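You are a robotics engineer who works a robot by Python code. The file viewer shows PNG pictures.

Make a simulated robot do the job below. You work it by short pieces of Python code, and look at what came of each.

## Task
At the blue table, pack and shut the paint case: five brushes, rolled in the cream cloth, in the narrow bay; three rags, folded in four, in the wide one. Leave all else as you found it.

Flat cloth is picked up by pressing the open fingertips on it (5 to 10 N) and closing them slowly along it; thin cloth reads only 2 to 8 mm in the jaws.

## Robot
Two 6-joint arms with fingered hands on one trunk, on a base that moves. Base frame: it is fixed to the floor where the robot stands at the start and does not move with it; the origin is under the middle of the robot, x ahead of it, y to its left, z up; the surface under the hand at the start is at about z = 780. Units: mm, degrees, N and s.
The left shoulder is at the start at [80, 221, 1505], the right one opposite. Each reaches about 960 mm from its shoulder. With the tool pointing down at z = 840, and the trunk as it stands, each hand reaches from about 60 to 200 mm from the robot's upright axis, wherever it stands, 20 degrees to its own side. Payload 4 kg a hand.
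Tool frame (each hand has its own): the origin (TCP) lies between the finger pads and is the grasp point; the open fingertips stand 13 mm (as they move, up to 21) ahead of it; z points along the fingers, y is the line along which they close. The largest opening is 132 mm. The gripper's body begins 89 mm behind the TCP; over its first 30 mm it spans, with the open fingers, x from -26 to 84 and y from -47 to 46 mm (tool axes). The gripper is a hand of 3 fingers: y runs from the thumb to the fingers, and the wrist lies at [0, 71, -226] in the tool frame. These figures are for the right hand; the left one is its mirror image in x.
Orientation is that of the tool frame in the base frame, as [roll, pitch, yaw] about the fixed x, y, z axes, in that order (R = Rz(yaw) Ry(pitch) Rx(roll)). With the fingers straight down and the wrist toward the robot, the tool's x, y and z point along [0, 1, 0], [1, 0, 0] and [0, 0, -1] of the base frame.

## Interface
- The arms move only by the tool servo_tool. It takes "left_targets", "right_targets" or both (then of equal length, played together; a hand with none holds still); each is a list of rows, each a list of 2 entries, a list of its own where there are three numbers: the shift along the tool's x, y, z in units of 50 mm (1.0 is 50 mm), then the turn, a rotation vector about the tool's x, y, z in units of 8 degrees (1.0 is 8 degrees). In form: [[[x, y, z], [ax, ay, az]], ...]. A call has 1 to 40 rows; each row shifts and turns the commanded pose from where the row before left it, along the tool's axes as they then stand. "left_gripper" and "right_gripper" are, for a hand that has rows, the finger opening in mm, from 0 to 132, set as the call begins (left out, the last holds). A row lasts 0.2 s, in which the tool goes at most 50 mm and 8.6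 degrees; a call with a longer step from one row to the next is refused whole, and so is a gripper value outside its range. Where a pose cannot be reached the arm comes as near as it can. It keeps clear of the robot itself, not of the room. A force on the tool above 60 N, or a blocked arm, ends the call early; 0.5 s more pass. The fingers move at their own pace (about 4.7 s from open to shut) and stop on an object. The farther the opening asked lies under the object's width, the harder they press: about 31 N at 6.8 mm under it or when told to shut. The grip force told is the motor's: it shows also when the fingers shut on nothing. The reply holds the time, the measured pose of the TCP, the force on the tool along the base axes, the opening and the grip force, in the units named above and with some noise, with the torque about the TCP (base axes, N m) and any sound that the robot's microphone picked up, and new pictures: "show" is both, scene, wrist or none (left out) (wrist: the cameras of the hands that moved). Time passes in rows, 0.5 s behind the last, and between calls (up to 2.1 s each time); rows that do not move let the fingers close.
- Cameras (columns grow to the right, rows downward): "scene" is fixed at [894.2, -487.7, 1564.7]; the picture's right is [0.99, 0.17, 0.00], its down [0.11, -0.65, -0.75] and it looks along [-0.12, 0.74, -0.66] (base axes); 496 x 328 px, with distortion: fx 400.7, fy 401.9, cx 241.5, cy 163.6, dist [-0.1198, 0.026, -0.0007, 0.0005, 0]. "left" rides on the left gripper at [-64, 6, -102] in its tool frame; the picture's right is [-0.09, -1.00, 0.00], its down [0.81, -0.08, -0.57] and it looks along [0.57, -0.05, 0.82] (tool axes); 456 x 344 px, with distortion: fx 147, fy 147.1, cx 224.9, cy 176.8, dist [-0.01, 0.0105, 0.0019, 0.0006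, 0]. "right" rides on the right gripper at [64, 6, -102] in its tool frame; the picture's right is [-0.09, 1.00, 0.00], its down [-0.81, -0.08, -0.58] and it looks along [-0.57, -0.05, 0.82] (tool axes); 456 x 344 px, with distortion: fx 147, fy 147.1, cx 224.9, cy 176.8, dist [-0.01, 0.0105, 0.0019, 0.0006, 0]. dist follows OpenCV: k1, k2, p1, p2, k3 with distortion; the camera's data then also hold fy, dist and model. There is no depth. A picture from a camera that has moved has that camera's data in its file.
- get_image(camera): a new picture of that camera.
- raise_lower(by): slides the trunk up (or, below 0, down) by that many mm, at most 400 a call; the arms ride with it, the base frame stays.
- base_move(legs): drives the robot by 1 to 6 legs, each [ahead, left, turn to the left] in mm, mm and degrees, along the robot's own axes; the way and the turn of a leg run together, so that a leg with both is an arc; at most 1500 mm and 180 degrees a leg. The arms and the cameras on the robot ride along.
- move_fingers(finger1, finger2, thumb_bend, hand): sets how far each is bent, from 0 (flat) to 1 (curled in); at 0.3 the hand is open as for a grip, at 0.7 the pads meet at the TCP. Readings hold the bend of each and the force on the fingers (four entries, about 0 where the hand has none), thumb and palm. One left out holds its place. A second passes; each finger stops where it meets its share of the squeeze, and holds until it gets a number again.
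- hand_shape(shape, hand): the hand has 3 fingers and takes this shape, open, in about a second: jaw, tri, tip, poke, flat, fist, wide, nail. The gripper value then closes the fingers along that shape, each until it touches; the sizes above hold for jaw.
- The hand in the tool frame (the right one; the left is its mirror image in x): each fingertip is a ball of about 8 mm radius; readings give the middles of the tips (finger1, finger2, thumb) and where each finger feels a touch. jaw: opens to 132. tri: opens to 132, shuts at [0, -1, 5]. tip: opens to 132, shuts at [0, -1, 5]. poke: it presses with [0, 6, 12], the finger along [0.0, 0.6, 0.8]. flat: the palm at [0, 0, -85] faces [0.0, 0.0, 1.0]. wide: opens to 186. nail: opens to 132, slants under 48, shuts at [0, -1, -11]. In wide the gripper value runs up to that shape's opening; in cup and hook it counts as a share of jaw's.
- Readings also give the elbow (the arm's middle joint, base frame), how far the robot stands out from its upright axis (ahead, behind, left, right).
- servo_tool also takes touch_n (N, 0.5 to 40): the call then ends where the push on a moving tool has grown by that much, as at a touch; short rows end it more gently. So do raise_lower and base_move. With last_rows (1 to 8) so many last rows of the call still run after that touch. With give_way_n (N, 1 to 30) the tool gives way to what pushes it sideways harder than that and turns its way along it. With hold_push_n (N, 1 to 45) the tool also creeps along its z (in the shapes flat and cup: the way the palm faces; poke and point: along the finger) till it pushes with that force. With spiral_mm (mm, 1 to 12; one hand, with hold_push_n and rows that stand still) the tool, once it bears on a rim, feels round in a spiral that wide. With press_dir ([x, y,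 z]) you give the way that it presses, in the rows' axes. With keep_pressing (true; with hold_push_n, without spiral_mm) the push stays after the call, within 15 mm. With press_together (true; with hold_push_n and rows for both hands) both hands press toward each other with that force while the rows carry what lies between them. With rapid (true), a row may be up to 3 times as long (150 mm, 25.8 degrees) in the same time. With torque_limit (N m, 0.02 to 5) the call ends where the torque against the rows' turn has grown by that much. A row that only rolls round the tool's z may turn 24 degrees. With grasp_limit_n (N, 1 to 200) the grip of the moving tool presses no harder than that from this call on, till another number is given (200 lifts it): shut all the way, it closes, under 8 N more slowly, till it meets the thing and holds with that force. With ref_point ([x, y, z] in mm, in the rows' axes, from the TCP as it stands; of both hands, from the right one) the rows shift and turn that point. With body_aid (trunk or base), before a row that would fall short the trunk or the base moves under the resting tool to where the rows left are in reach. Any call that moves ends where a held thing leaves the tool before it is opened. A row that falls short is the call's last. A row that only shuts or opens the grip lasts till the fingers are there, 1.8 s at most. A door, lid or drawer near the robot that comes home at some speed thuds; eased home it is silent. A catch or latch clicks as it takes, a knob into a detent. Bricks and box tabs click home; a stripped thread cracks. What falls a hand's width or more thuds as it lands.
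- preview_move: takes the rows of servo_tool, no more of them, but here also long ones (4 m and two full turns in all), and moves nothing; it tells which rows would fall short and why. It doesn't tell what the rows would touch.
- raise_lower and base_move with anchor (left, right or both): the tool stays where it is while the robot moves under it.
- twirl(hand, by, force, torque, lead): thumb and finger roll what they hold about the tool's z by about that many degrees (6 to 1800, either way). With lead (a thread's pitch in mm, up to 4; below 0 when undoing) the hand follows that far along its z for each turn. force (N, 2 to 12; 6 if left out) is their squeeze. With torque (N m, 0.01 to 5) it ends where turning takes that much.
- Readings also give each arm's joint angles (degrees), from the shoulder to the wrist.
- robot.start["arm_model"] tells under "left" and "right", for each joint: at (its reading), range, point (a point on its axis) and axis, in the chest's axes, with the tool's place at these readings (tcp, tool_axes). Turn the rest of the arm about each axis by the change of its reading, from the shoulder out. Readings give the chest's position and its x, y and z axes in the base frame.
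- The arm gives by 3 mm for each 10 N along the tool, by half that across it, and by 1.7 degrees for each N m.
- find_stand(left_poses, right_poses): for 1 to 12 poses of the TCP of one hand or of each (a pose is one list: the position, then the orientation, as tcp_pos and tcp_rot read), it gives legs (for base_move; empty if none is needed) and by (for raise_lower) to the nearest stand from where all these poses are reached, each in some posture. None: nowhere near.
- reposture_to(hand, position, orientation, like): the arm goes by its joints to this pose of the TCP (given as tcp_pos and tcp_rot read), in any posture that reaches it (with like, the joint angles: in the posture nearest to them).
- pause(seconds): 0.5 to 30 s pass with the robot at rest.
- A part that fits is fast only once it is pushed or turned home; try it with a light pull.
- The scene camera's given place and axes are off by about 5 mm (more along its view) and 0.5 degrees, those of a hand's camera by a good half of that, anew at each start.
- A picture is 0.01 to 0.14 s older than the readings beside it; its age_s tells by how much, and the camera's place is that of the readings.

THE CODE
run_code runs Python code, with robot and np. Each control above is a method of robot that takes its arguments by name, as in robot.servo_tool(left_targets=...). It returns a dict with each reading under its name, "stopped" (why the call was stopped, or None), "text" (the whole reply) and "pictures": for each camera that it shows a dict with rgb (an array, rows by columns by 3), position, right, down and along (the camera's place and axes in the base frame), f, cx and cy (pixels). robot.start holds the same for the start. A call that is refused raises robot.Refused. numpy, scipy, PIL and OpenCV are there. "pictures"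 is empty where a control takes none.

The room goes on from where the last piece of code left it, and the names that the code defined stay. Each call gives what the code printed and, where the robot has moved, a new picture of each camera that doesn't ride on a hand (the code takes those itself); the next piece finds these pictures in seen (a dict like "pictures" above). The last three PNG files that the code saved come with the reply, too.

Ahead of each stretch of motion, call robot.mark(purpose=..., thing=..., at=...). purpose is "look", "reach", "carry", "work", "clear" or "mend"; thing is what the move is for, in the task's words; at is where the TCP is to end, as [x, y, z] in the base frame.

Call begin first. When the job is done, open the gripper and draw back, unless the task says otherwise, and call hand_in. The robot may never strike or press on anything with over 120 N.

Request:
begin()

```text
The code runs in /workdir/runs/start0.
time_s: 0.0
left_tcp_pos: [728.5, 221.3, 987.6]
left_tcp_rot: [151.4, 0.0, 90.1]
left_wrist_force: [0.0, 0.0, 0.0]
left_moment: [0.0, 0.0, 0.0]
left_width: 131.9
left_gripper_force: 0.0
left_shape: jaw
left_bend: [0.3, 0.3, 0.3]
left_finger forces: [0.1, 0.0, 0.0, 0.0, 0.0, 0.0]
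left_fingertips: [[-12.2, 74.0, 4.8], [12.4, 74.3, 5.3], [0.5, -74.1, 3.8]]
left_joint angles: [0.0, 36.5, 0.0, 59.2, 0.0, -106.9, 0.0]
left_elbow: [334.0, 221.0, 1226.0]
right_tcp_pos: [667.5, -143.2, 985.3]
right_tcp_rot: [-179.9, 0.0, 90.0]
right_wrist_force: [0.0, 0.0, 0.0]
right_moment: [0.0, 0.0, 0.0]
right_width: 131.9
right_gripper_force: 0.1
right_shape: jaw
right_bend: [0.3, 0.3, 0.3]
right_finger forces: [0.0, 0.0, 0.0, 0.0, 0.0, 0.0]
right_fingertips: [[12.0, 74.7, 5.2], [-11.5, 73.7, 5.2], [0.2, -74.3, 3.5]]
right_joint angles: [-6.8, 57.2, 0.0, 18.8, 4.8, -115.6, 7.3]
right_elbow: [413.0, -181.0, 1333.0]
trunk travel left (down, up): [-757.0, 83.0]
robot x, y, heading: [-0.9, -1.8, -0.0]
stands out: [810.0, 290.0, 290.0, 300.0]
chest position: [5.9, 0.5, 1504.4]
chest axes: [[1.0, 0.0, -0.0039], [0.0, 1.0, -0.0002], [0.0039, 0.0002, 1.0]]
at 0 s; pictures: scene
```

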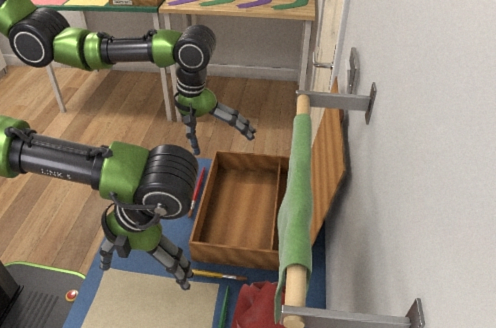

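```python
from PIL import Image
import cv2
print(robot.start.keys())
print(robot.start['arm_model'])
def save(p,name,s=2):
    im=Image.fromarray(p['rgb']); im=im.resize((im.width*s,im.height*s),Image.LANCZOS); im.save(name)
P={}
for c in ['scene','left','right']:
    r=robot.get_image(camera=c)
    print(r.keys())
    p=r['pictures'][c] if 'pictures' in r else r
    P[c]=p
    print({k:v for k,v in p.items() if k!='rgb'})
    save(p,c+'.png',3)
```

```text
dict_keys(['stopped', 'text', 'time_s', 'left_tcp_pos', 'left_tcp_rot', 'left_wrist_force', 'left_moment', 'left_width', 'left_gripper_force', 'left_shape', 'left_bend', 'left_finger forces', 'left_fingertips', 'left_joint angles', 'left_elbow', 'right_tcp_pos', 'right_tcp_rot', 'right_wrist_force', 'right_moment', 'right_width', 'right_gripper_force', 'right_shape', 'right_bend', 'right_finger forces', 'right_fingertips', 'right_joint angles', 'right_elbow', 'trunk travel left (down, up)', 'robot x, y, heading', 'stands out', 'chest position', 'chest axes', 'pictures', 'arm_model'])
{'left': {'at': [0.02, 36.54, 0.0, 59.22, 0.0, -106.94, 0.04], 'range': [[-107.0, 107.0], [-66.0, 124.0], [0.0, 0.0], [2.0, 147.0], [-164.0, 164.0], [-115.0, 115.0], [-172.0, 172.0]], 'point': [[73.7, 220.4, 104.1], [74.1, 220.5, 0.5], [141.4, 220.5, -89.6], [328.9, 220.6, -277.2], [441.7, 220.6, -303.6], [673.0, 220.7, -279.3], [659.7, 220.7, -348.1]], 'axis': [[-0.0039, -0.0002, 1.0], [0.0003, -1.0, -0.0002], [0.0, 0.0, 0.0], [0.0003, -1.0, -0.0002], [-0.9946, -0.0002, -0.1042], [0.0003, -1.0, -0.0002], [0.1901, -0.0001, 0.9818]], 'slides': [False, False, False, False, False, False, False], 'tcp': [720.7, 220.8, -510.9], 'tool_axes': [[-0.0009, 1.0, 0.0003], [0.8743, 0.0007, 0.4855], [0.4855, 0.0007, -0.8743]]}, 'right': {'at': [-6.75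, 57.19, 0.0, 18.83, 4.8, -115.61, 7.27], 'range': [[-107.0, 107.0], [-66.0, 124.0], [0.0, 0.0], [2.0, 147.0], [-164.0, 164.0], [-115.0, 115.0], [-172.0, 172.0]], 'point': [[73.7, -221.2, 104.0], [74.1, -221.2, 0.4], [168.2, -210.1, -60.2], [408.2, -181.7, -169.6], [504.8, -170.3, -232.5], [729.1, -143.7, -287.8], [684.5, -143.7, -341.7]], 'axis': [[0.0039, 0.0002, -1.0], [0.1175, -0.9931, 0.0002], [0.0, 0.0, 0.0], [0.1175, -0.9931, 0.0002], [0.9646, 0.1141, -0.2377], [0.0974, -0.9919, -0.0811], [-0.6379, 0.0004, -0.7701]], 'slides': [False, False, False, False, False, False, False], 'tcp': [659.9, -143.6, -513.8], 'tool_axes': [[0.0002, 1.0, 0.0004], [1.0, -0.0002, 0.0063], [0.0063, 0.0004, -1.0]]}}
dict_keys(['stopped', 'text', 'taken', 'pictures'])
{'position': array([ 894.2, -487.7, 1564.7]), 'right': array([0.9861, 0.1664, 0.    ]), 'down': array([ 0.1104, -0.6544, -0.7481]), 'along': array([-0.1245,  0.7376, -0.6636]), 'f': 400.7, 'cx': 241.5, 'cy': 163.6, 'fy': 401.9, 'dist': array([-0.1198,  0.026 , -0.0007,  0.0005,  0.    ]), 'model': 'radial', 'age_s': 0.07}
dict_keys(['stopped', 'text', 'taken', 'pictures'])
{'position': array([ 686.7,  157.2, 1079.6]), 'right': array([-0.8744, -0.0919, -0.4766]), 'down': array([-0.3411,  0.8148,  0.4687]), 'along': array([ 0.3453,  0.5724, -0.7437]), 'f': 147.0, 'cx': 224.9, 'cy': 176.8, 'fy': 147.1, 'dist': array([-0.01  ,  0.0105,  0.0019,  0.0006,  0.    ]), 'model': 'radial', 'age_s': 0.016}
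dict_keys(['stopped', 'text', 'taken', 'pictures'])
{'position': array([ 673.2,  -77.6, 1087.3]), 'right': array([ 0.9955, -0.0946, -0.0015]), 'down': array([-0.0765, -0.8145,  0.5752]), 'along': array([-0.0556, -0.5725, -0.818 ]), 'f': 147.0, 'cx': 224.9, 'cy': 176.8, 'fy': 147.1, 'dist': array([-0.01  ,  0.0105,  0.0019,  0.0006,  0.    ]), 'model': 'radial', 'age_s': 0.032}
at 0 s; pictures: scene.png, left.png, right.png
```

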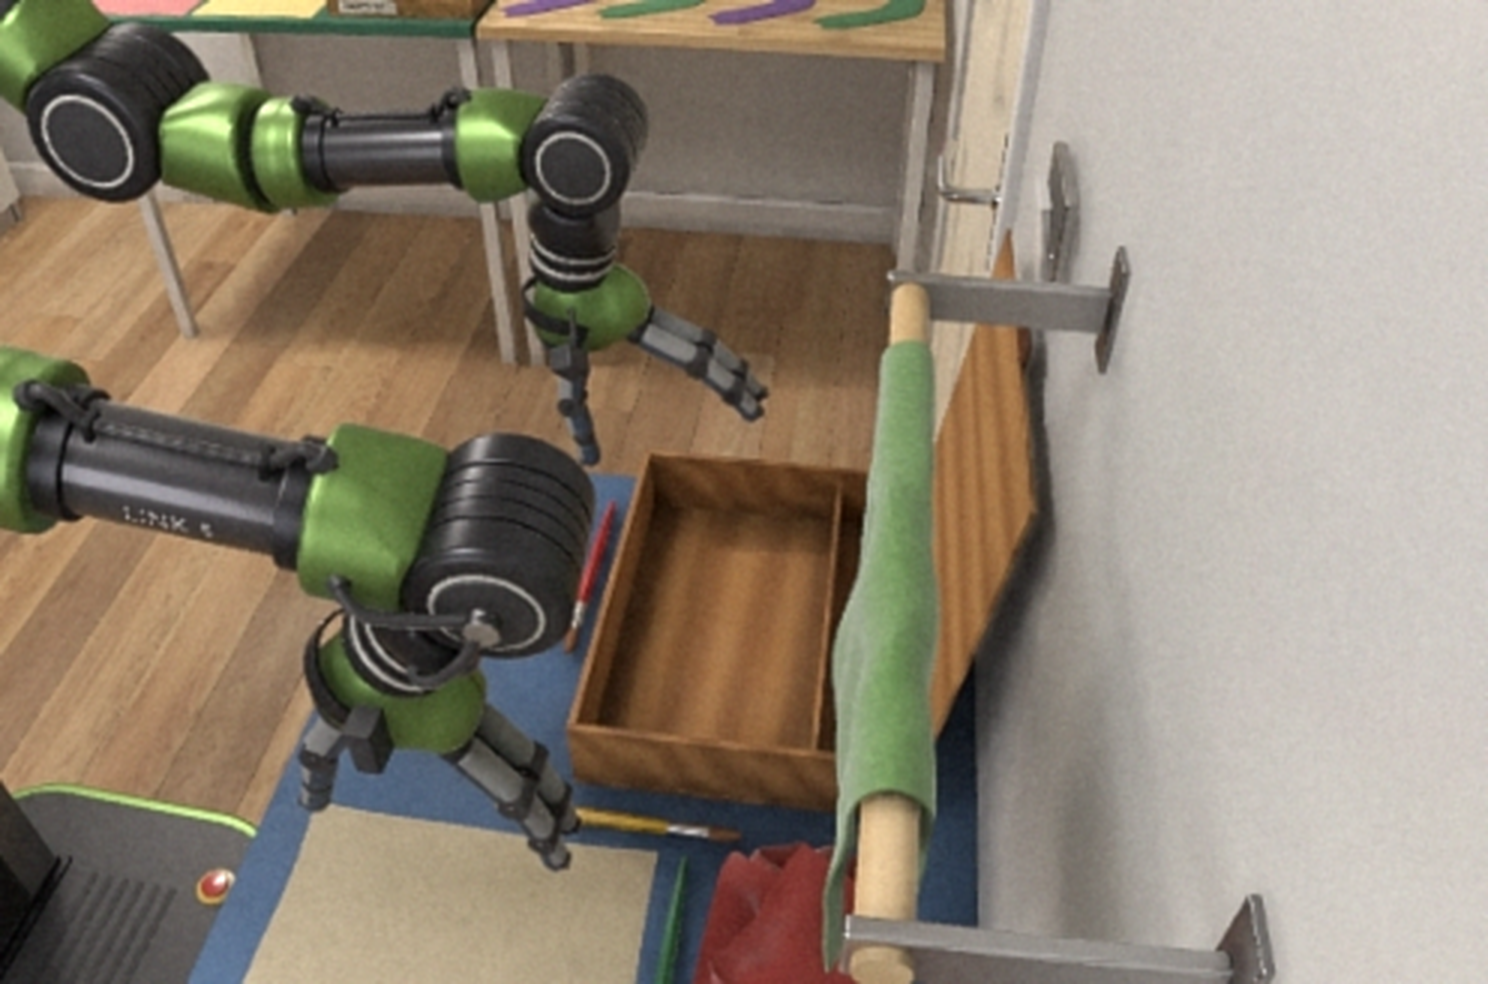

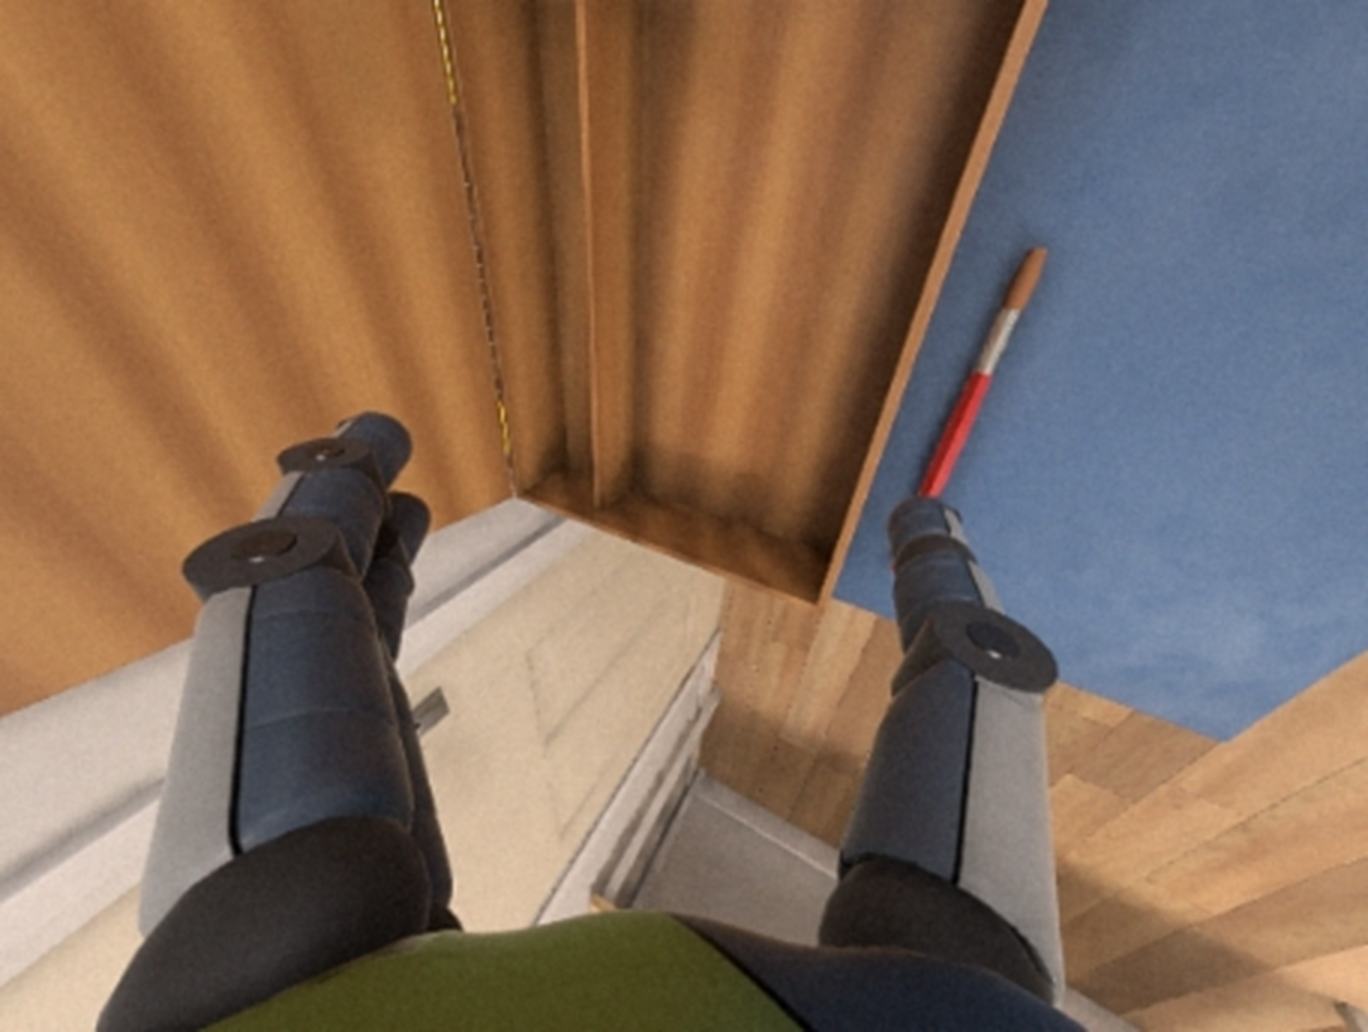

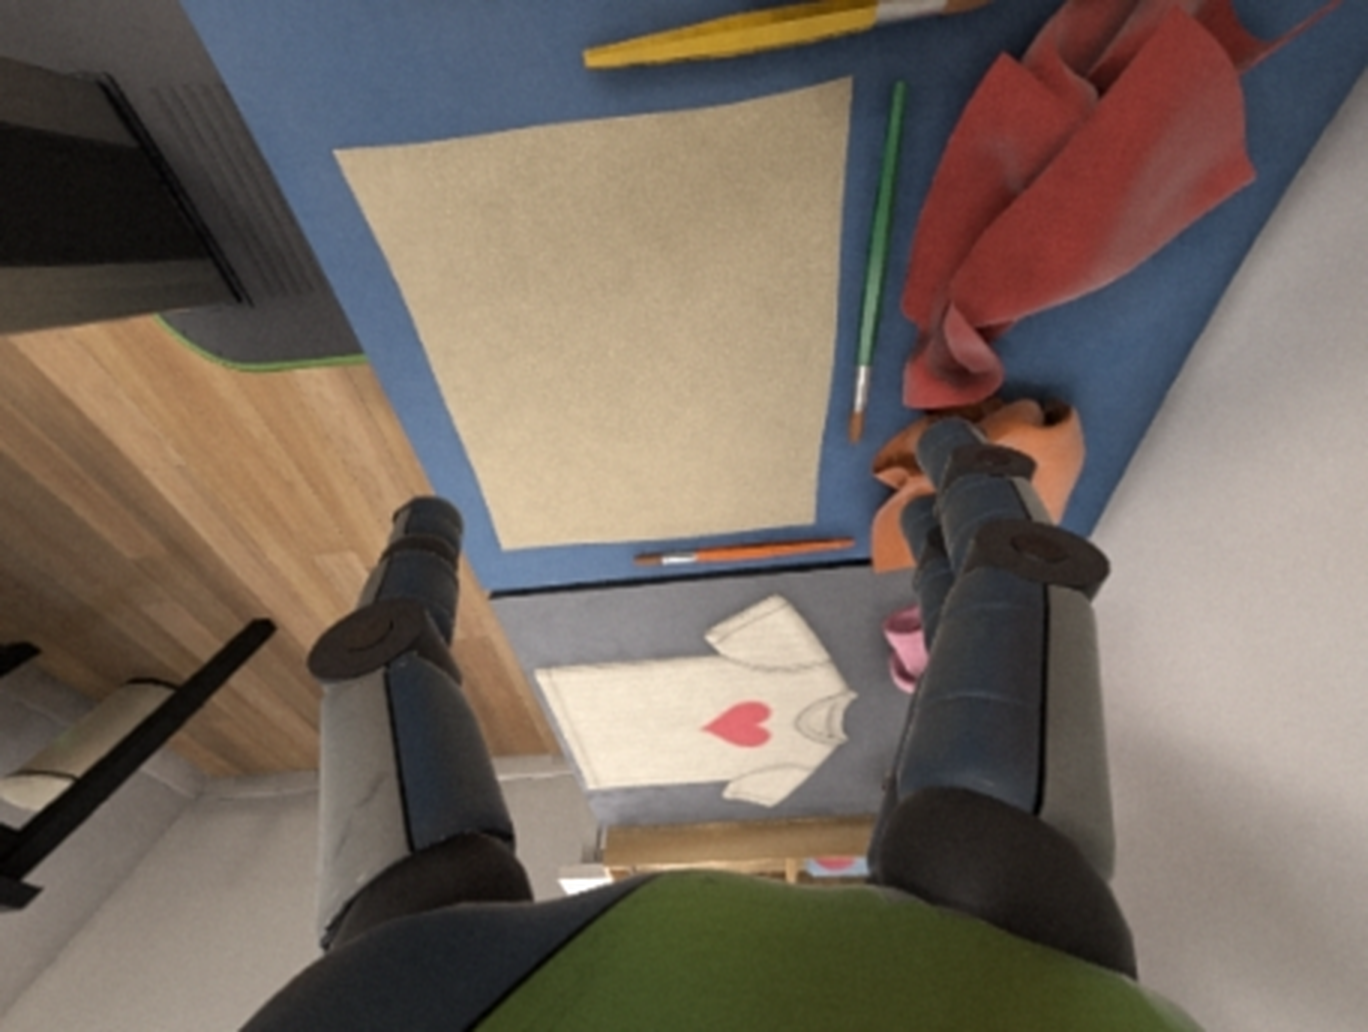

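```python
from scipy.spatial.transform import Rotation as Rot
from PIL import ImageDraw
def Kd(p):
    return np.array([[p['f'],0,p['cx']],[0,p['fy'],p['cy']],[0,0,1.]]),np.array(p['dist'],float)
def camR(p): return np.array([p['right'],p['down'],p['along']],float)
def ray(p,u,v):
    K,d=Kd(p)
    xy=cv2.undistortPoints(np.array([[[u,v]]],float),K,d)[0,0]
    r=camR(p).T@np.array([xy[0],xy[1],1.]); return r/np.linalg.norm(r)
def onz(p,u,v,z=780,s=1):
    if s!=1: u=(u+.5)/s-.5; v=(v+.5)/s-.5
    r=ray(p,u,v); o=np.array(p['position'],float); return o+r*(z-o[2])/r[2]
def proj(p,X):
    X=np.atleast_2d(np.array(X,float)); c=(X-np.array(p['position']))@camR(p).T
    K,d=Kd(p); z=np.maximum(c[:,2],1e-3); x=c[:,0]/z; y=c[:,1]/z; r2=x*x+y*y
    k=1+d[0]*r2+d[1]*r2*r2+d[4]*r2**3
    xd=x*k+2*d[2]*x*y+d[3]*(r2+2*x*x); yd=y*k+d[2]*(r2+2*y*y)+2*d[3]*x*y
    uv=np.stack([K[0,0]*xd+K[0,2],K[1,1]*yd+K[1,2]],1); uv[(c[:,2]<1)|(r2>5)]=-1e4
    return uv
def tri(obs,s=1):
    A=np.zeros((3,3)); b=np.zeros(3); L=[]
    for p,u,v in obs:
        if s!=1: u=(u+.5)/s-.5; v=(v+.5)/s-.5
        r=ray(p,u,v); M=np.eye(3)-np.outer(r,r); A+=M; b+=M@np.array(p['position']); L.append((M,np.array(p['position'])))
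    X=np.linalg.solve(A,b); return X,[round(float(np.linalg.norm(M@(X-o))),1) for M,o in L]
def ortho(p,name,x0=350,x1=1050,y0=-650,y1=550,z=780,k=1.0,grid=50):
    # picture: right = -y, up = +x
    xs=np.arange(x1,x0,-1/k); ys=np.arange(y1,y0,-1/k)
    X,Y=np.meshgrid(xs,ys,indexing='ij')
    uv=proj(p,np.stack([X.ravel(),Y.ravel(),np.full(X.size,z)],1)).astype(np.float32)
    im=cv2.remap(p['rgb'],uv[:,0].reshape(X.shape),uv[:,1].reshape(X.shape),cv2.INTER_CUBIC)
    if name is None: return im
    I=Image.fromarray(im); D=ImageDraw.Draw(I,'RGBA')
    for x in range(int(np.ceil(x0/grid))*grid,int(x1)+1,grid):
        D.line([(0,(x1-x)*k),(I.width,(x1-x)*k)],fill=(255,255,255,70)); D.text((2,(x1-x)*k),str(x),fill=(255,255,0,255))
    for y in range(int(np.ceil(y0/grid))*grid,int(y1)+1,grid):
        D.line([((y1-y)*k,0),((y1-y)*k,I.height)],fill=(255,255,255,70)); D.text(((y1-y)*k+2,2),str(y),fill=(255,255,0,255))
    I.save(name); return im
P0=dict(P)
for c in P: ortho(P[c],'o_'+c+'.png',y0=-750,y1=600,x0=300,x1=1100,k=1.1)
```

```text
at 0 s; pictures: o_scene.png, o_left.png, o_right.png
```

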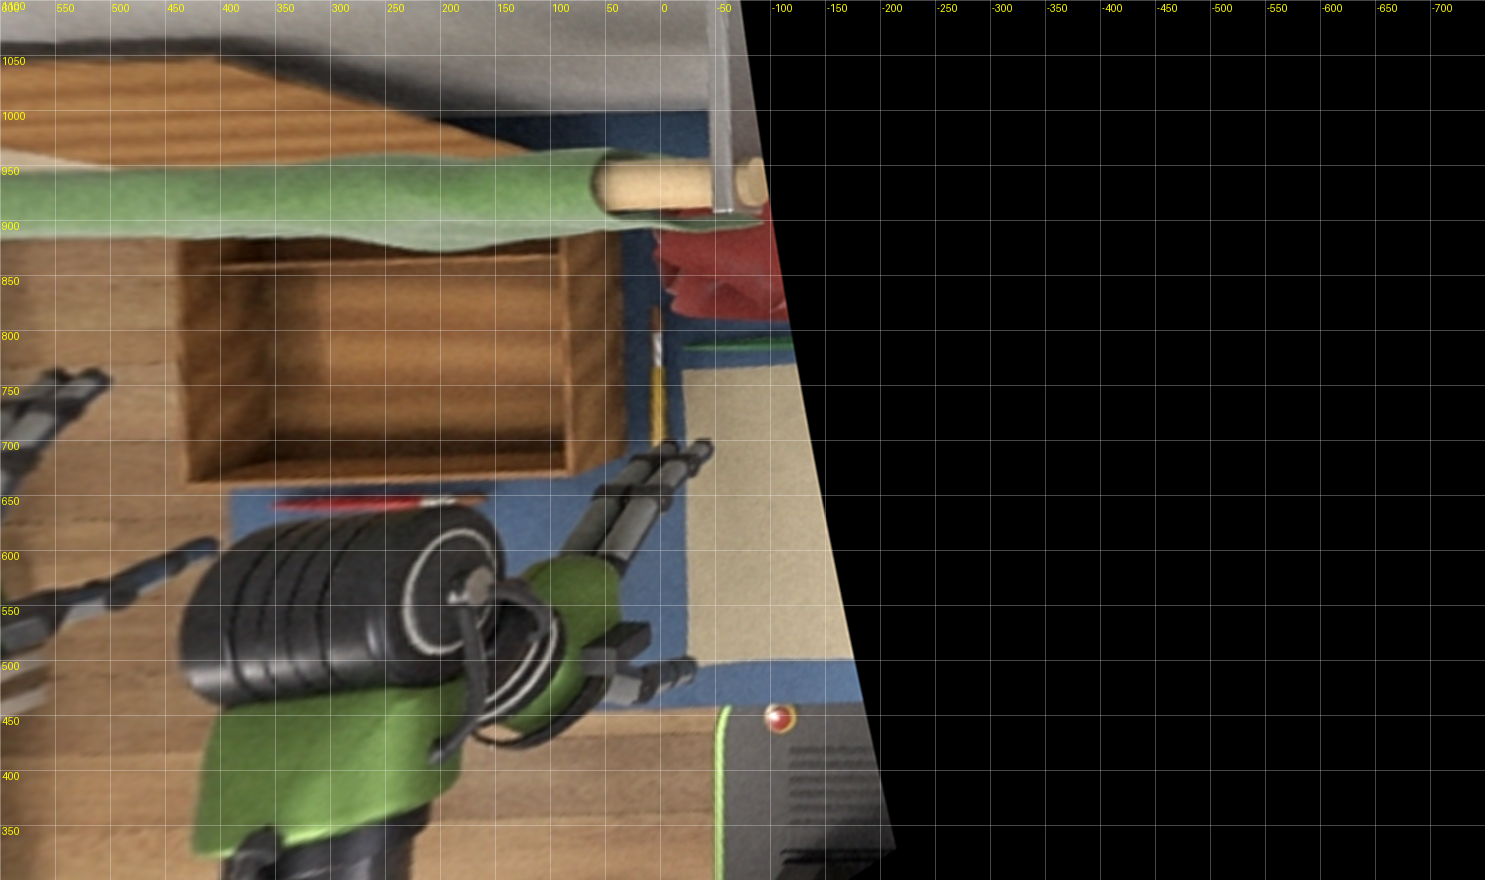

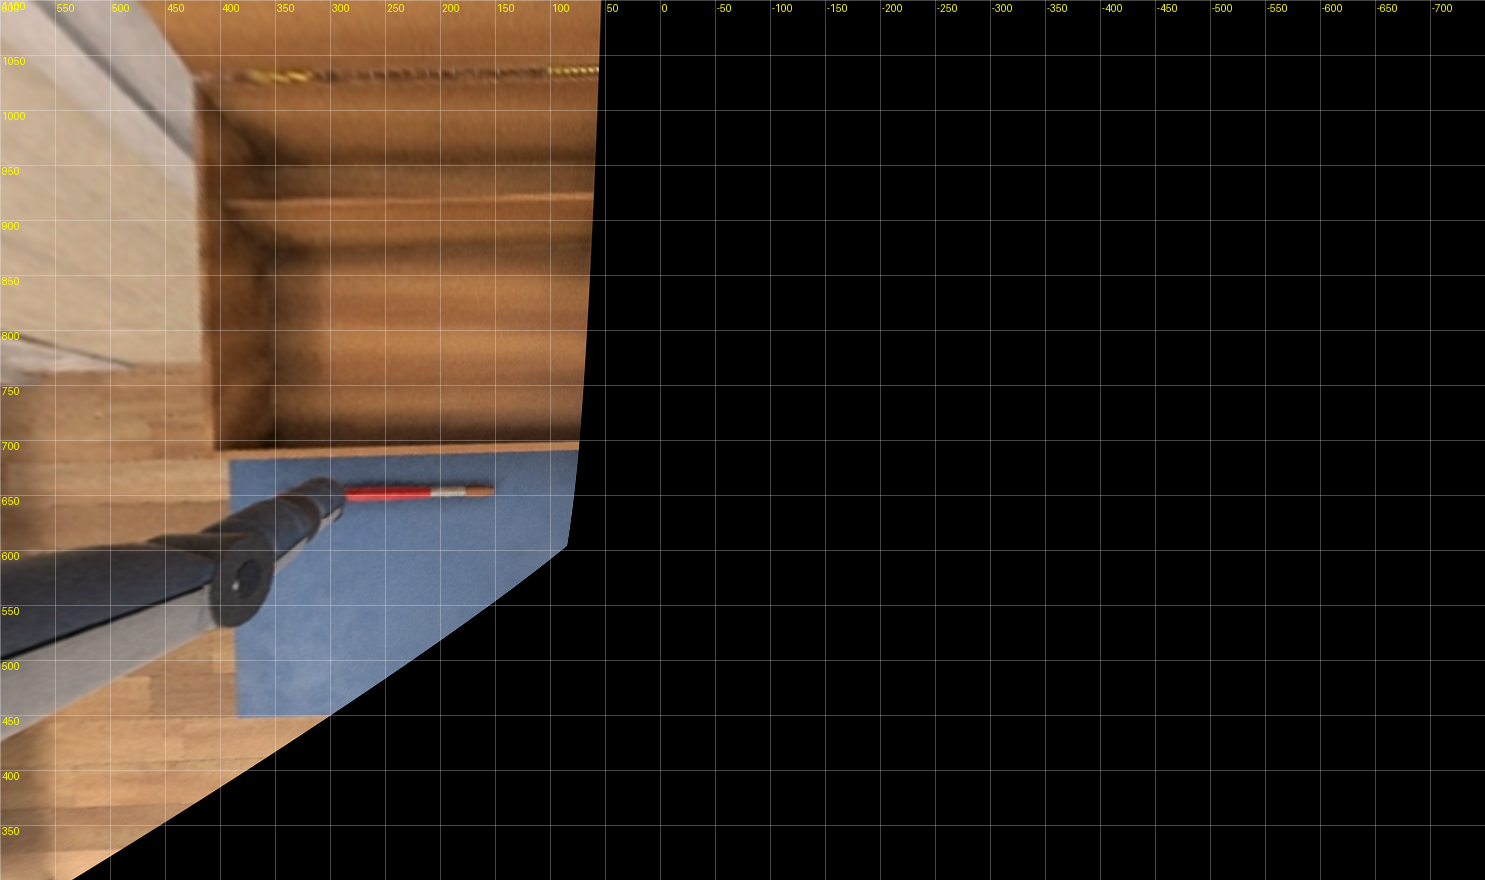

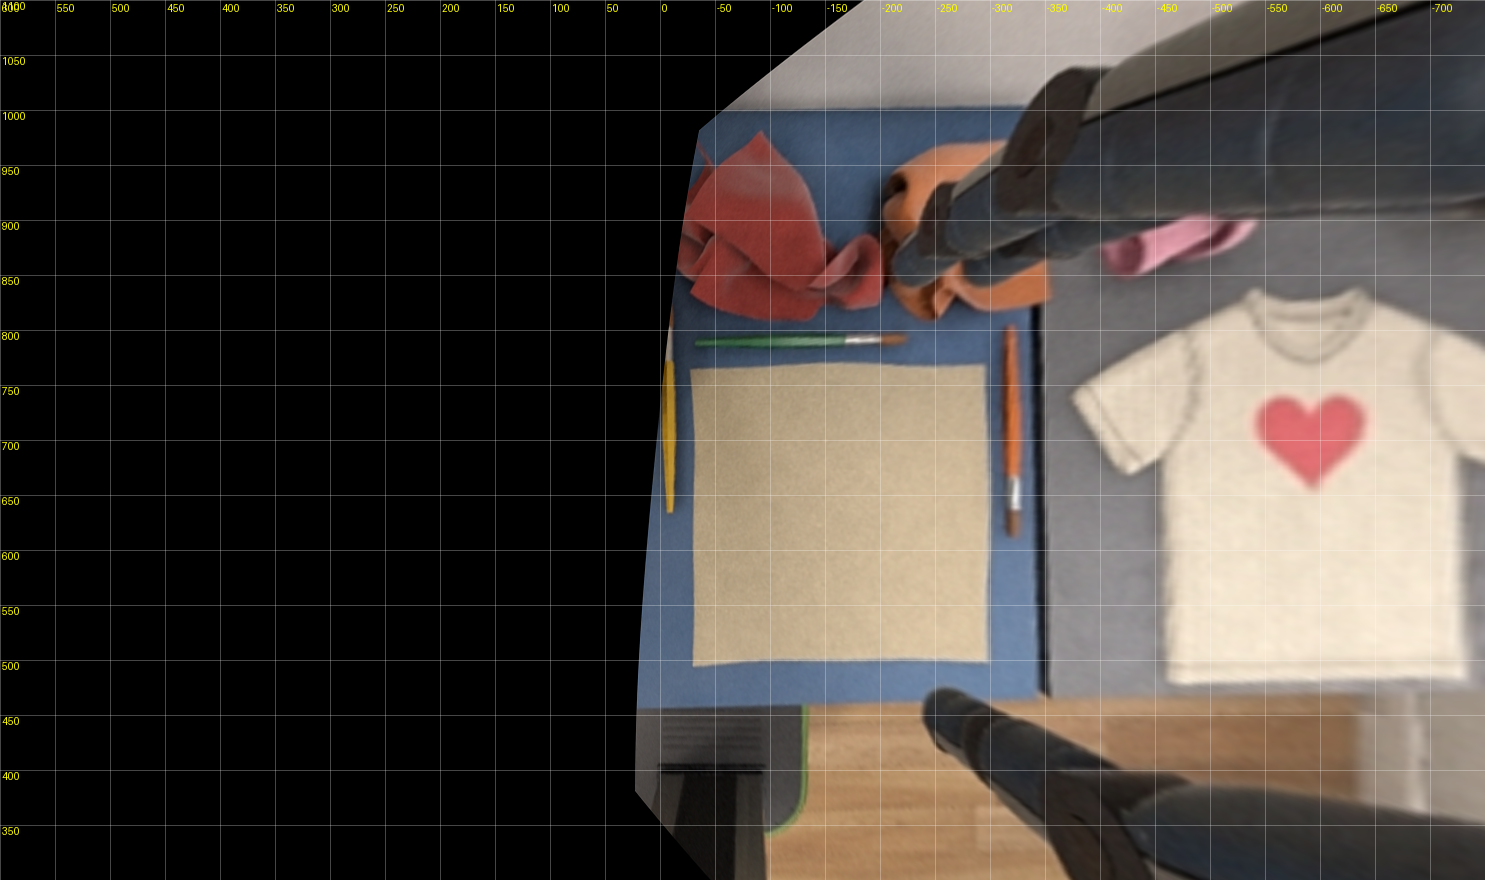

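```python
import time
S=P0['scene'];L=P0['left'];Rr=P0['right']
def onx(p,u,v,x,s=1):
    if s!=1: u=(u+.5)/s-.5; v=(v+.5)/s-.5
    r=ray(p,u,v); o=np.array(p['position'],float); return o+r*(x-o[0])/r[0]
np.set_printoptions(precision=1,suppress=True,linewidth=160)
print('case front-left top',tri([(S,650,454),(L,821,606)],3))
print('divider left top',tri([(S,840,484),(L,598,505)],3))
print('red tip',tri([(S,568,652),(L,1040,248)],3))
print('red ferrule',tri([(S,583,601),(L,983,374)],3))
print('cloth corner',tri([(S,657,852),(Rr,852,76)],3))
print('green end',tri([(S,686,857),(Rr,900,82)],3))
print('yellow ferrule',tri([(S,668,829),(Rr,877,12)],3))
for z in (840,850,860):
    print(z,onz(S,569,724,z,3),onz(S,650,454,z,3),onz(L,821,606,z,3),onz(L,517,497,z,3),onz(L,1040,0,z,3),onz(L,437,0,z,3),onz(L,583,0,z,3))
print('case bottom',onz(S,575,782,780,3),onz(S,830,812,780,3))
for x in (1000,1010,1020):
    print('brackets',onx(S,1112,310,x,3),onx(S,1245,955,x,3),'lid top',onx(S,1035,515,x-10,3),onx(S,1008,230,x-10,3))
import os; print(os.cpu_count())
```

```text
case front-left top (array([685.6, 338.2, 859.1]), [1.5, 1.5])
divider left top (array([860.5, 337.3, 848.6]), [1.0, 1.0])
red tip (array([653. , 151. , 789.1]), [2.2, 2.2])
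red ferrule (array([652. , 206.2, 794.1]), [1.9, 1.9])
cloth corner (array([763.8, -26.9, 788.3]), [2.1, 2.1])
green end (array([785.8, -31.4, 793.4]), [3.1, 3.1])
yellow ferrule (array([769.3,  -9.8, 794.6]), [1.5, 1.5])
840 [686.  40. 840.] [679.2 358.7 840. ] [686.6 355.4 840. ] [957.3 370.5 840. ] [692.7  90.8 840. ] [966.3  76.4 840. ] [873.2  80.1 840. ]
850 [688.8  32.7 850. ] [682.1 347.1 850. ] [686.6 347.1 850. ] [946.  361.6 850. ] [692.5  93.6 850. ] [954.7  79.8 850. ] [865.4  83.4 850. ]
860 [691.7  25.4 860. ] [685.1 335.4 860. ] [686.6 338.9 860. ] [934.7 352.7 860. ] [692.2  96.3 860. ] [943.   83.2 860. ] [857.6  86.6 860. ]
case bottom [687.8  29.8 780. ] [886.6  35.9 780. ]
brackets [1000.    35.7 1242.4] [1000.  -327.5 1284.4] lid top [ 990.    63.5 1078. ] [ 990.   541.9 1006.5]
brackets [1010.    85.2 1212. ] [1010.  -312.4 1257.9] lid top [1000.   121.1 1027.2] [1000.   649.3  948.2]
brackets [1020.   134.7 1181.5] [1020.  -297.2 1231.4] lid top [1010.   178.6  976.4] [1010.   756.8  889.9]
2
at 0 s; pictures: none, as the robot has not moved
```

```python
lib=r'''
import numpy as np
from scipy.spatial.transform import Rotation as Rot, Slerp
AM=robot.start['arm_model']
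JI=[0,1,3,4,5,6]
def rotm(a,t):
    a=a/np.linalg.norm(a); K=np.array([[0,-a[2],a[1]],[a[2],0,-a[0]],[-a[1],a[0],0]])
    return np.eye(3)+np.sin(t)*K+(1-np.cos(t))*K@K
ARM={h:dict(at=np.array(AM[h]['at'])[JI],rng=np.array(AM[h]['range'])[JI],pt=np.array(AM[h]['point'])[JI],ax=np.array(AM[h]['axis'])[JI],tcp=np.array(AM[h]['tcp']),R=Rot.from_matrix(np.array(AM[h]['tool_axes']).T).as_matrix()) for h in ('left','right')}
def fk(h,q):
    A=ARM[h]; R=np.eye(3); t=np.zeros(3); pts=[]; axs=[]
    for i in range(6):
        p=R@A['pt'][i]+t; a=R@A['ax'][i]; pts.append(p); axs.append(a/np.linalg.norm(a))
        Q=rotm(a,np.radians(q[i]-A['at'][i])); R=Q@R; t=Q@(t-p)+p
    return R@A['tcp']+t,R@A['R'],np.array(pts),np.array(axs)
def ik(h,p,R,q0,chest,it=40,clip=True):
    pc=np.array(p,float)-np.array(chest); q=np.array(q0,float); rg=ARM[h]['rng']
    for k in range(it):
        t,Rm,pts,axs=fk(h,q); e=np.r_[pc-t,200*Rot.from_matrix(R@Rm.T).as_rotvec()]
        if np.linalg.norm(e)<0.3: break
        J=np.r_[np.cross(axs,t-pts).T,200*axs.T]
        dq=np.degrees(np.linalg.solve(J.T@J+25*np.eye(6),J.T@e)); m=np.abs(dq).max()
        q=q+dq*min(1,25/m)
        if clip: q=np.clip(q,rg[:,0],rg[:,1])
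    return q,np.linalg.norm(e)
def margin(h,q):
    rg=ARM[h]['rng']; return np.minimum(q-rg[:,0],rg[:,1]-q).min()
def ikall(h,p,R,chest):
    out=[]
    for j5,j6 in ((0,-70),(90,-70),(-90,-70),(0,50),(120,60),(-120,60)):
        for j7 in (-120,0,120):
            q,e=ik(h,p,R,[0,40,60,j5,j6,j7],chest)
            if e<1 and not any(np.abs(q-o).max()<3 for o in out): out.append(q)
    return out
def RPY(r): return Rot.from_euler('xyz',r,degrees=True).as_matrix()
def rpy(R): return Rot.from_matrix(R).as_euler('xyz',degrees=True)
def Rz(a): return rotm(np.array([0,0,1.]),np.radians(a))
def Ry(a): return rotm(np.array([0,1.,0]),np.radians(a))
def Rx(a): return rotm(np.array([1.,0,0]),np.radians(a))
def DN(a=0,fw=0,lf=0):
    """fingers down; tool y (thumb->fingers) points at azimuth a; then fingers lean forward(+x) by fw and to the left(+y) by lf"""
    return Rx(lf)@Ry(-fw)@Rz(a)@np.array([[0,1,0],[1,0,0],[0,0,-1.]]).T
'''
open('lib1.py','w').write(lib); exec(lib)
ch=np.array([5.9,0.5,1504.4])
print(fk('right',ARM['right']['at'])[0]+ch, rpy(DN(0,28.6)))
t=time.time()
for cz in (1400,1300,1200):
  for x in (450,550,650,750):
    s=''
    for a in (0,45,90,135,180,225,270,315):
        o=ikall('right',[x,-100,790],DN(a),[5.9,0.5,cz])
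        s+=' %d:%s'%(a,[int(margin('right',q)) for q in o])
    print(cz,x,s)
print(time.time()-t)
```

```text
[ 665.8 -143.1  990.6] [151.4   0.   90. ]
1400 450  0:[] 45:[] 90:[4, 4] 135:[31, 22] 180:[18, 0] 225:[29, 7] 270:[26, 23] 315:[0, 0]
1400 550  0:[] 45:[] 90:[12, 12] 135:[37, 21] 180:[12] 225:[33, 9] 270:[28, 23] 315:[4, 4]
1400 650  0:[] 45:[] 90:[26, 21] 135:[46, 22] 180:[10] 225:[38, 11] 270:[35, 24] 315:[]
1400 750  0:[] 45:[] 90:[] 135:[] 180:[] 225:[] 270:[] 315:[]
1300 450  0:[] 45:[] 90:[] 135:[18, 18] 180:[13] 225:[22, 4] 270:[13, 13] 315:[]
1300 550  0:[] 45:[] 90:[] 135:[24, 20] 180:[8] 225:[26, 6] 270:[15, 15] 315:[]
1300 650  0:[] 45:[] 90:[9, 9] 135:[32, 19] 180:[6] 225:[30, 8] 270:[21, 21] 315:[0, 0]
1300 750  0:[] 45:[] 90:[] 135:[35, 20] 180:[6] 225:[37, 11] 270:[] 315:[]
1200 450  0:[] 45:[] 90:[] 135:[5, 5] 180:[8] 225:[16, 4] 270:[0, 0] 315:[]
1200 550  0:[] 45:[] 90:[] 135:[11, 11] 180:[5] 225:[19, 5] 270:[3, 3] 315:[]
1200 650  0:[] 45:[] 90:[] 135:[20, 19] 180:[3] 225:[24, 6] 270:[10, 10] 315:[]
1200 750  0:[] 45:[] 90:[13, 6, 12] 135:[32, 18] 180:[3] 225:[30, 8] 270:[22, 22] 315:[]
10.39569640159607
at 0 s; pictures: none, as the robot has not moved
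```

```python
lib=r'''
from scipy.interpolate import PchipInterpolator
ST={'r':robot.start}
def upd(r):
    if 'left_tcp_pos' in r: ST['r']=r
    return r
def pose(h):
    r=ST['r']; return np.array(r[h+'_tcp_pos'],float),RPY(r[h+'_tcp_rot'])
def joints(h): return np.array(ST['r'][h+'_joint angles'])[JI]
def chest():
    r=ST['r']; return np.array(r['chest position'],float),Rot.from_matrix(np.array(r['chest axes']).T).as_matrix()
def show(r=None,hs=('left','right')):
    r=r or ST['r']
    print('t',r['time_s'],'stopped',r['stopped'],'base',r['robot x, y, heading'],'chest',r['chest position'], r.get('sound',''))
    for h in hs: print(' ',h,r[h+'_tcp_pos'],r[h+'_tcp_rot'],'F',r[h+'_wrist_force'],'w',r[h+'_width'],'g',r[h+'_gripper_force'],'q',np.array(r[h+'_joint angles'])[JI],'ff',r[h+'_finger forces'])
def dense(start,wps,n=240,sharp=False):
    ps=[np.array(start[0],float)]; Rs=[start[1]]
    for w in wps:
        ps.append(np.array(w[0],float)); Rs.append(Rs[-1] if (len(w)<2 or w[1] is None) else w[1])
    d=[0]
    for i in range(1,len(ps)):
        d.append(d[-1]+max(np.linalg.norm(ps[i]-ps[i-1]),5.0*np.degrees(Rot.from_matrix(Rs[i]@Rs[i-1].T).magnitude()),1e-2))
    d=np.array(d)/d[-1]; s=np.linspace(0,1,n)
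    Pp=PchipInterpolator(d,np.array(ps))(s) if (len(ps)>2 and not sharp) else np.stack([np.interp(s,d,np.array(ps)[:,k]) for k in range(3)],1)
    return s,Pp,Slerp(d,Rot.from_matrix(np.array(Rs)))(s)
def cost(D,v,w):
    s,Pp,RR=D
    c=np.maximum(np.linalg.norm(np.diff(Pp,axis=0),axis=1)/v,np.degrees((RR[1:]*RR[:-1].inv()).magnitude())/w)+1e-6
    return np.r_[0,np.cumsum(c)]
def profile(n,ease=True):
    wt=np.ones(n)
    if ease and n>=4: wt[0]=wt[-1]=0.5
    if ease and n>=8: wt[0]=wt[-1]=0.35; wt[1]=wt[-2]=0.75
    return np.r_[0,np.cumsum(wt)]
def sample(D,C,n,ease=True):
    s,Pp,RR=D; f=profile(n,ease); f=f/f[-1]*C[-1]; u=np.interp(f,C,s)
    P_=np.stack([np.interp(u,s,Pp[:,k]) for k in range(3)],1); R_=Slerp(s,RR)(np.clip(u,0,1)).as_matrix()
    return list(zip(P_,R_))
def torows(T):
    return [[(T[i][1].T@(T[i+1][0]-T[i][0])/50).tolist(),(np.degrees(Rot.from_matrix(T[i][1].T@T[i+1][1]).as_rotvec())/8).tolist()] for i in range(len(T)-1)]
def plan(L=None,R=None,v=40,w=8,n=None,sharp=False,ease=True,start=None):
    Ds={}
    for h,wp in (('left',L),('right',R)):
        if wp is not None:
            D=dense((start or {}).get(h) or pose(h),wp,sharp=sharp); Ds[h]=(D,cost(D,v,w))
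    need=max(C[-1] for D,C in Ds.values()); m=1
    while profile(m,ease)[-1]<need: m+=1
    m=max(m,n or 0)
    return {h:sample(D,C,m,ease) for h,(D,C) in Ds.items()}
def spheres(h,p,R,q,cp,cR,width=40):
    sx=1 if h=='right' else -1; ty=width/2+8
    S_=[]
    for x,sg in ((12,1),(-12,1),(0,-1)):
        for t,rr in ((0,8),(.25,9),(.5,10),(.75,11),(1,12)):
            S_.append((np.array([x,sg*(ty+(38-ty)*min(1,t*1.25)),8-93*t]),rr,'finger'))
    S_+=[(np.array([0,0,-125.]),48,'palm'),(np.array([66.*sx,6,-108]),24,'cam'),(np.array([0,30,-178.]),44,'barrel')]
    out=[(p+R@c,r_,nm) for c,r_,nm in S_]
    t,Rm,pts,axs=fk(h,q); W=lambda a:cp+cR@a
    for k in (-1,1): out.append((W(pts[4]+axs[4]*25*k),58,'wrist'))
    for t in np.linspace(0.15,0.85,6): out.append((W(pts[2]+(pts[4]-pts[2])*t),50,'forearm'))
    out.append((W(pts[2]),75,'elbow'))
    return out
def dbox(c,lo,hi):
    d=np.maximum(np.array(lo)-c,c-np.array(hi)); return np.linalg.norm(np.maximum(d,0))+min(d.max(),0)
ENV={'table':([452,-1000,740],[1005,392,781]),'wall':([1000,-2000,0],[1100,2000,2500]),
 'cfront':([685,27,780],[695,345,860]),'cright':([685,27,780],[945,40,860]),'cleft':([685,333,780],[945,348,860]),'cback':([933,27,780],[945,348,860]),'cdiv':([857,27,780],[867,348,851]),
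 'lid1':([943,27,858],[1000,348,940]),'lid2':([957,27,940],[1000,348,1020]),'lid3':([971,27,1020],[1000,348,1115]),
 'rail':([895,-345,1235],[1000,55,1290]),'hang':([890,-300,1080],[935,10,1280])}
def check(PL,cp=None,q0=None,width=40,verbose=True,skip=()):
    c0,cR=chest(); cp=c0 if cp is None else np.array(cp,float); res={}; SP={}
    for h,T in PL.items():
        q=(q0 or {}).get(h); q=joints(h) if q is None else q; worst={}; me=0; mm=999; Q=[]; SP[h]=[]
        for i,(p,R) in enumerate(T):
            q,e=ik(h,cR.T@(p-cp),cR.T@R,q,[0,0,0]); me=max(me,e); Q.append(q)
            if i>0: mm=min(mm,margin(h,q))
            sp=spheres(h,p,R,q,cp,cR,width); SP[h].append(sp)
            for c,r_,nm in sp:
                for k,(lo,hi) in ENV.items():
                    if k in skip or (k=='table' and nm=='finger'): continue
                    d=dbox(c,lo,hi)-r_
                    if d<15 and d<worst.get((nm,k),(99,))[0]: worst[(nm,k)]=(round(d),i)
        Q=np.array(Q); res[h]=Q[-1]
        if verbose: print(h,'rows',len(T)-1,'ikerr %.1f margin %.0f maxstep %.0f'%(me,mm,np.abs(np.diff(Q,axis=0)).max()),'qend',Q[-1].round(),worst)
    for h in ('left','right'):
        if h not in SP and q0 is None:
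            SP[h]=[spheres(h,*pose(h),joints(h),c0,cR,ST['r'][h+'_width'])]*len(list(PL.values())[0])
    if len(SP)==2 and verbose:
        best=(999,)
        for i,(a,b) in enumerate(zip(SP['left'],SP['right'])):
            A=np.array([s[0] for s in a]);B=np.array([s[0] for s in b]);d=np.linalg.norm(A[:,None]-B[None],axis=2)-np.array([s[1] for s in a])[:,None]-np.array([s[1] for s in b])[None]
            j,k=np.unravel_index(d.argmin(),d.shape)
            if d.min()<best[0]: best=(round(d.min()),i,a[j][2],b[k][2])
        if best[0]<40: print('  arms gap',best)
    return res
def prev(PL):
    r=robot.preview_move(**{h+'_targets':torows(T) for h,T in PL.items()}); print(r['text'][:600]); return r
def run(PL,lg=None,rg=None,hold=0,pre=0,quiet=False,**kw):
    rows={h:[[[0,0,0],[0,0,0]]]*pre+torows(T)+[[[0,0,0],[0,0,0]]]*hold for h,T in PL.items()}
    n=len(list(rows.values())[0]); k=int(np.ceil(n/40)); m=int(np.ceil(n/k))
    for i in range(0,n,m):
        a={h+'_targets':rw[i:i+m] for h,rw in rows.items()}
        if lg is not None: a['left_gripper']=lg
        if rg is not None: a['right_gripper']=rg
        r=upd(robot.servo_tool(**a,**kw))
        if r['stopped']: break
    if not quiet: show(r,tuple(PL))
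    return r
def still(hs,n): return {h:[pose(h)]*(n+1) for h in hs}
PICS=[]
def pic(c,name=None,s=3):
    p=robot.get_image(camera=c)['pictures'][c]; PICS.append(p)
    if name: save(p,name,s)
    return p
def avgpic(c,n=4):
    ps=[robot.get_image(camera=c)['pictures'][c] for i in range(n)]; p=dict(ps[-1]); p['rgb']=np.mean([q['rgb'] for q in ps],0).round().astype(np.uint8); PICS.append(p); return p
'''
open('lib2.py','w').write(lib); exec(lib)
print(onz(S,908,290,1260,3),onz(S,880,965,1260,3))
for bx,cz in ((60,1350),(120,1400),(120,1350),(100,1380)):
    cp=[bx+6,-160,cz]; print(bx,cz)
    for nm,h,p,R in (('red','left',[651,245,790],DN(0,15)),('redput','left',[590,-162,795],DN(0,20)),('yel','left',[690,-8,790],DN(-90,0,10)),('put','left',[590,-162,795],DN(180)),('green','right',[790,-130,790],DN(180)),('or','right',[715,-320,790],DN(90)),('edge','right',[505,-260,790],DN(180)),('roll0','right',[590,-220,800],DN(180,40)),('roll1','right',[650,-220,810],DN(180,-55))):
        print('  ',nm,[(q.round().astype(int).tolist()) for q in ikall(h,p,R,cp)])
```

```text
[ 898.4    7.1 1260. ] [ 909.7 -330.5 1260. ]
60 1350
   red []
   redput []
   yel [[-18, 33, 53, -48, -101, -76], [-18, 33, 53, 132, 101, 104]]
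   put [[-30, 9, 93, -21, -68, -147], [-30, 9, 93, 159, 68, 33]]
   green [[-23, 49, 28, -23, -41, -144], [-23, 49, 27, 157, 41, 36]]
   or [[-13, 35, 52, -39, -96, -78], [-13, 36, 52, 141, 96, 102]]
   edge [[-22, -10, 113, -16, -66, -156]]
   roll0 [[-33, -12, 100, -74, -34, -102], [-33, -12, 100, 106, 34, 78]]
   roll1 []
120 1400
   red [[22, 18, 73, -10, -114, -24]]
   redput [[-30, 9, 87, 11, -113, 33]]
   yel [[-20, 23, 61, -47, -101, -73], [-20, 23, 61, 133, 101, 107]]
   put [[-35, 1, 94, -24, -63, -140], [-35, 1, 94, 156, 63, 40]]
   green [[-26, 35, 44, -23, -45, -142], [-26, 35, 44, 157, 45, 38]]
   or [[-14, 25, 61, -39, -96, -76], [-14, 25, 61, 141, 96, 104]]
   edge [[-27, -18, 112, -20, -59, -147], [-28, -18, 112, 160, 59, 33]]
   roll0 [[-40, -18, 96, -88, -40, -84], [-40, -18, 96, 92, 40, 96]]
   roll1 []
120 1350
   red []
   redput []
   yel [[-20, 22, 71, -49, -107, -79], [-20, 22, 71, 131, 107, 101]]
   put [[-35, 1, 102, -23, -71, -144], [-35, 1, 102, 157, 71, 36]]
   green [[-26, 33, 57, -20, -54, -148], [-26, 33, 57, 160, 54, 32]]
   or [[-14, 24, 71, -40, -103, -82], [-14, 24, 71, 140, 103, 98]]
   edge [[-27, -18, 120, -19, -66, -151], [-27, -18, 120, 161, 66, 30]]
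   roll0 [[-40, -20, 106, -78, -41, -97], [-40, -20, 106, 102, 41, 83]]
   roll1 [[-15, 44, 33, 4, -92, -165]]
100 1380
   red []
   redput []
   yel [[-19, 26, 59, -48, -102, -74], [-19, 26, 59, 132, 102, 106]]
   put [[-33, 3, 95, -23, -65, -143], [-33, 3, 95, 157, 65, 37]]
   green [[-25, 39, 41, -22, -45, -144], [-25, 39, 41, 158, 45, 36]]
   or [[-14, 28, 59, -39, -97, -78], [-14, 28, 59, 141, 97, 102]]
   edge [[-26, -16, 113, -18, -62, -151], [-26, -16, 113, 162, 62, 29]]
   roll0 [[-38, -16, 99, -83, -37, -91], [-38, -16, 99, 97, 37, 89]]
   roll1 []
at 0 s; pictures: none, as the robot has not moved
```

```python
PL=plan(L=[([520,405,985],DN(0,18))],R=[([595,-160,985],DN(90))],v=30,w=7)
check(PL,width=100); r=prev(PL)
robot.mark(purpose='reach',thing='brushes',at=[595,-160,985])
r=run(PL,lg=26,rg=26)
print(r['text'])
pic('left','left.png');pic('right','right.png');pic('scene','scene.png')
```

```text
left rows 15 ikerr 73.6 margin 0 maxstep 4 qend [  23.   16.   93.  -11. -115.  -28.] {}
right rows 15 ikerr 720.7 margin 0 maxstep 224 qend [-14.  24.  77. 139. 108.  93.] {}
left hand would fall short: row 5, 6, 7, 8, 9, 10, 11, 12, 13, 14 (row 5: joint 5 at its end (1 is at the shoulder); short by 6.0 mm and 0.0 degrees; no clear posture reaches the last pose from here; it does with the base 0.0 mm ahead and -200.0 to the left; it does with the tool turned by [0.0, -15.0, 0.0] degrees about the base axes; with body_aid the robot looks for a place from which the rows are in reach)
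right hand would fall short: row 2, 4, 5, 6, 7, 8, 9, 10, 11, 12, 13, 14 (row 2: joint 5 at its end (1 is at the shoulder); short by 4.0 mm and 3.0 degrees; another posture of the arm re
t 2.1 stopped None base [-0.9, -1.8, -0.0] chest [5.8, 0.5, 1504.4] 
  left [709.6, 236.6, 988.6] [152.0, 0.1, 90.1] F [1.1, 0.6, -0.1] w 27.3 g 0.0 q [   1.6   33.3   65.    -0.2 -110.1   -1.6] ff [0.0, 0.1, 0.0, 0.1, 0.1, 0.0]
  right [665.6, -144.2, 984.7] [-179.7, 0.0, 95.0] F [0.4, 1.1, -0.4] w 28.1 g 0.8 q [  -7.2   57.    19.     1.6 -116.1    2.5] ff [0.1, 0.1, 0.1, 0.0, 0.1, 0.0]
time_s: 2.1
left_tcp_pos: [709.6, 236.6, 988.6]
left_tcp_rot: [152.0, 0.1, 90.1]
left_wrist_force: [1.1, 0.6, -0.1]
left_moment: [-0.09, 0.15, -0.04]
left_width: 27.3
left_gripper_force: 0.0
left_shape: jaw
left_bend: [0.62, 0.62, 0.62]
left_finger forces: [0.0, 0.1, 0.0, 0.1, 0.1, 0.0]
left_fingertips: [[-12.3, 20.9, 4.5], [11.9, 21.0, 5.1], [-0.1, -20.7, 3.4]]
left_joint angles: [1.6, 33.3, 0.0, 65.0, -0.2, -110.1, -1.6]
left_elbow: [318.0, 227.0, 1212.0]
right_tcp_pos: [665.6, -144.2, 984.7]
right_tcp_rot: [-179.7, 0.0, 95.0]
right_wrist_force: [0.4, 1.1, -0.4]
right_moment: [-0.18, 0.07, 0.04]
right_width: 28.1
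right_gripper_force: 0.8
right_shape: jaw
right_bend: [0.62, 0.62, 0.62]
right_finger forces: [0.1, 0.1, 0.1, 0.0, 0.1, 0.0]
right_fingertips: [[11.9, 21.0, 5.2], [-11.6, 21.1, 4.6], [0.3, -21.0, 3.5]]
right_joint angles: [-7.2, 57.0, 0.0, 19.0, 1.6, -116.1, 2.5]
right_elbow: [412.0, -179.0, 1332.0]
right hand out of reach, approached as far as the arm can: row 2 (row 2: joint 5 at its end (1 is at the shoulder); short by 4.0 mm and 3.0 degrees)
left joints allow a turn about the tool's z of: [170.0, -170.0]
right joints allow a turn about the tool's z of: [10.0, -20.0]
trunk travel left (down, up): [-757.0, 83.0]
robot x, y, heading: [-0.9, -1.8, -0.0]
stands out: [800.0, 290.0, 300.0, 300.0]
chest position: [5.8, 0.5, 1504.4]
chest axes: [[1.0, 0.0, -0.0038], [0.0, 1.0, -0.0003], [0.0038, 0.0003, 1.0]]
at 2 s; pictures: scene, left.png, right.png, scene.png
```

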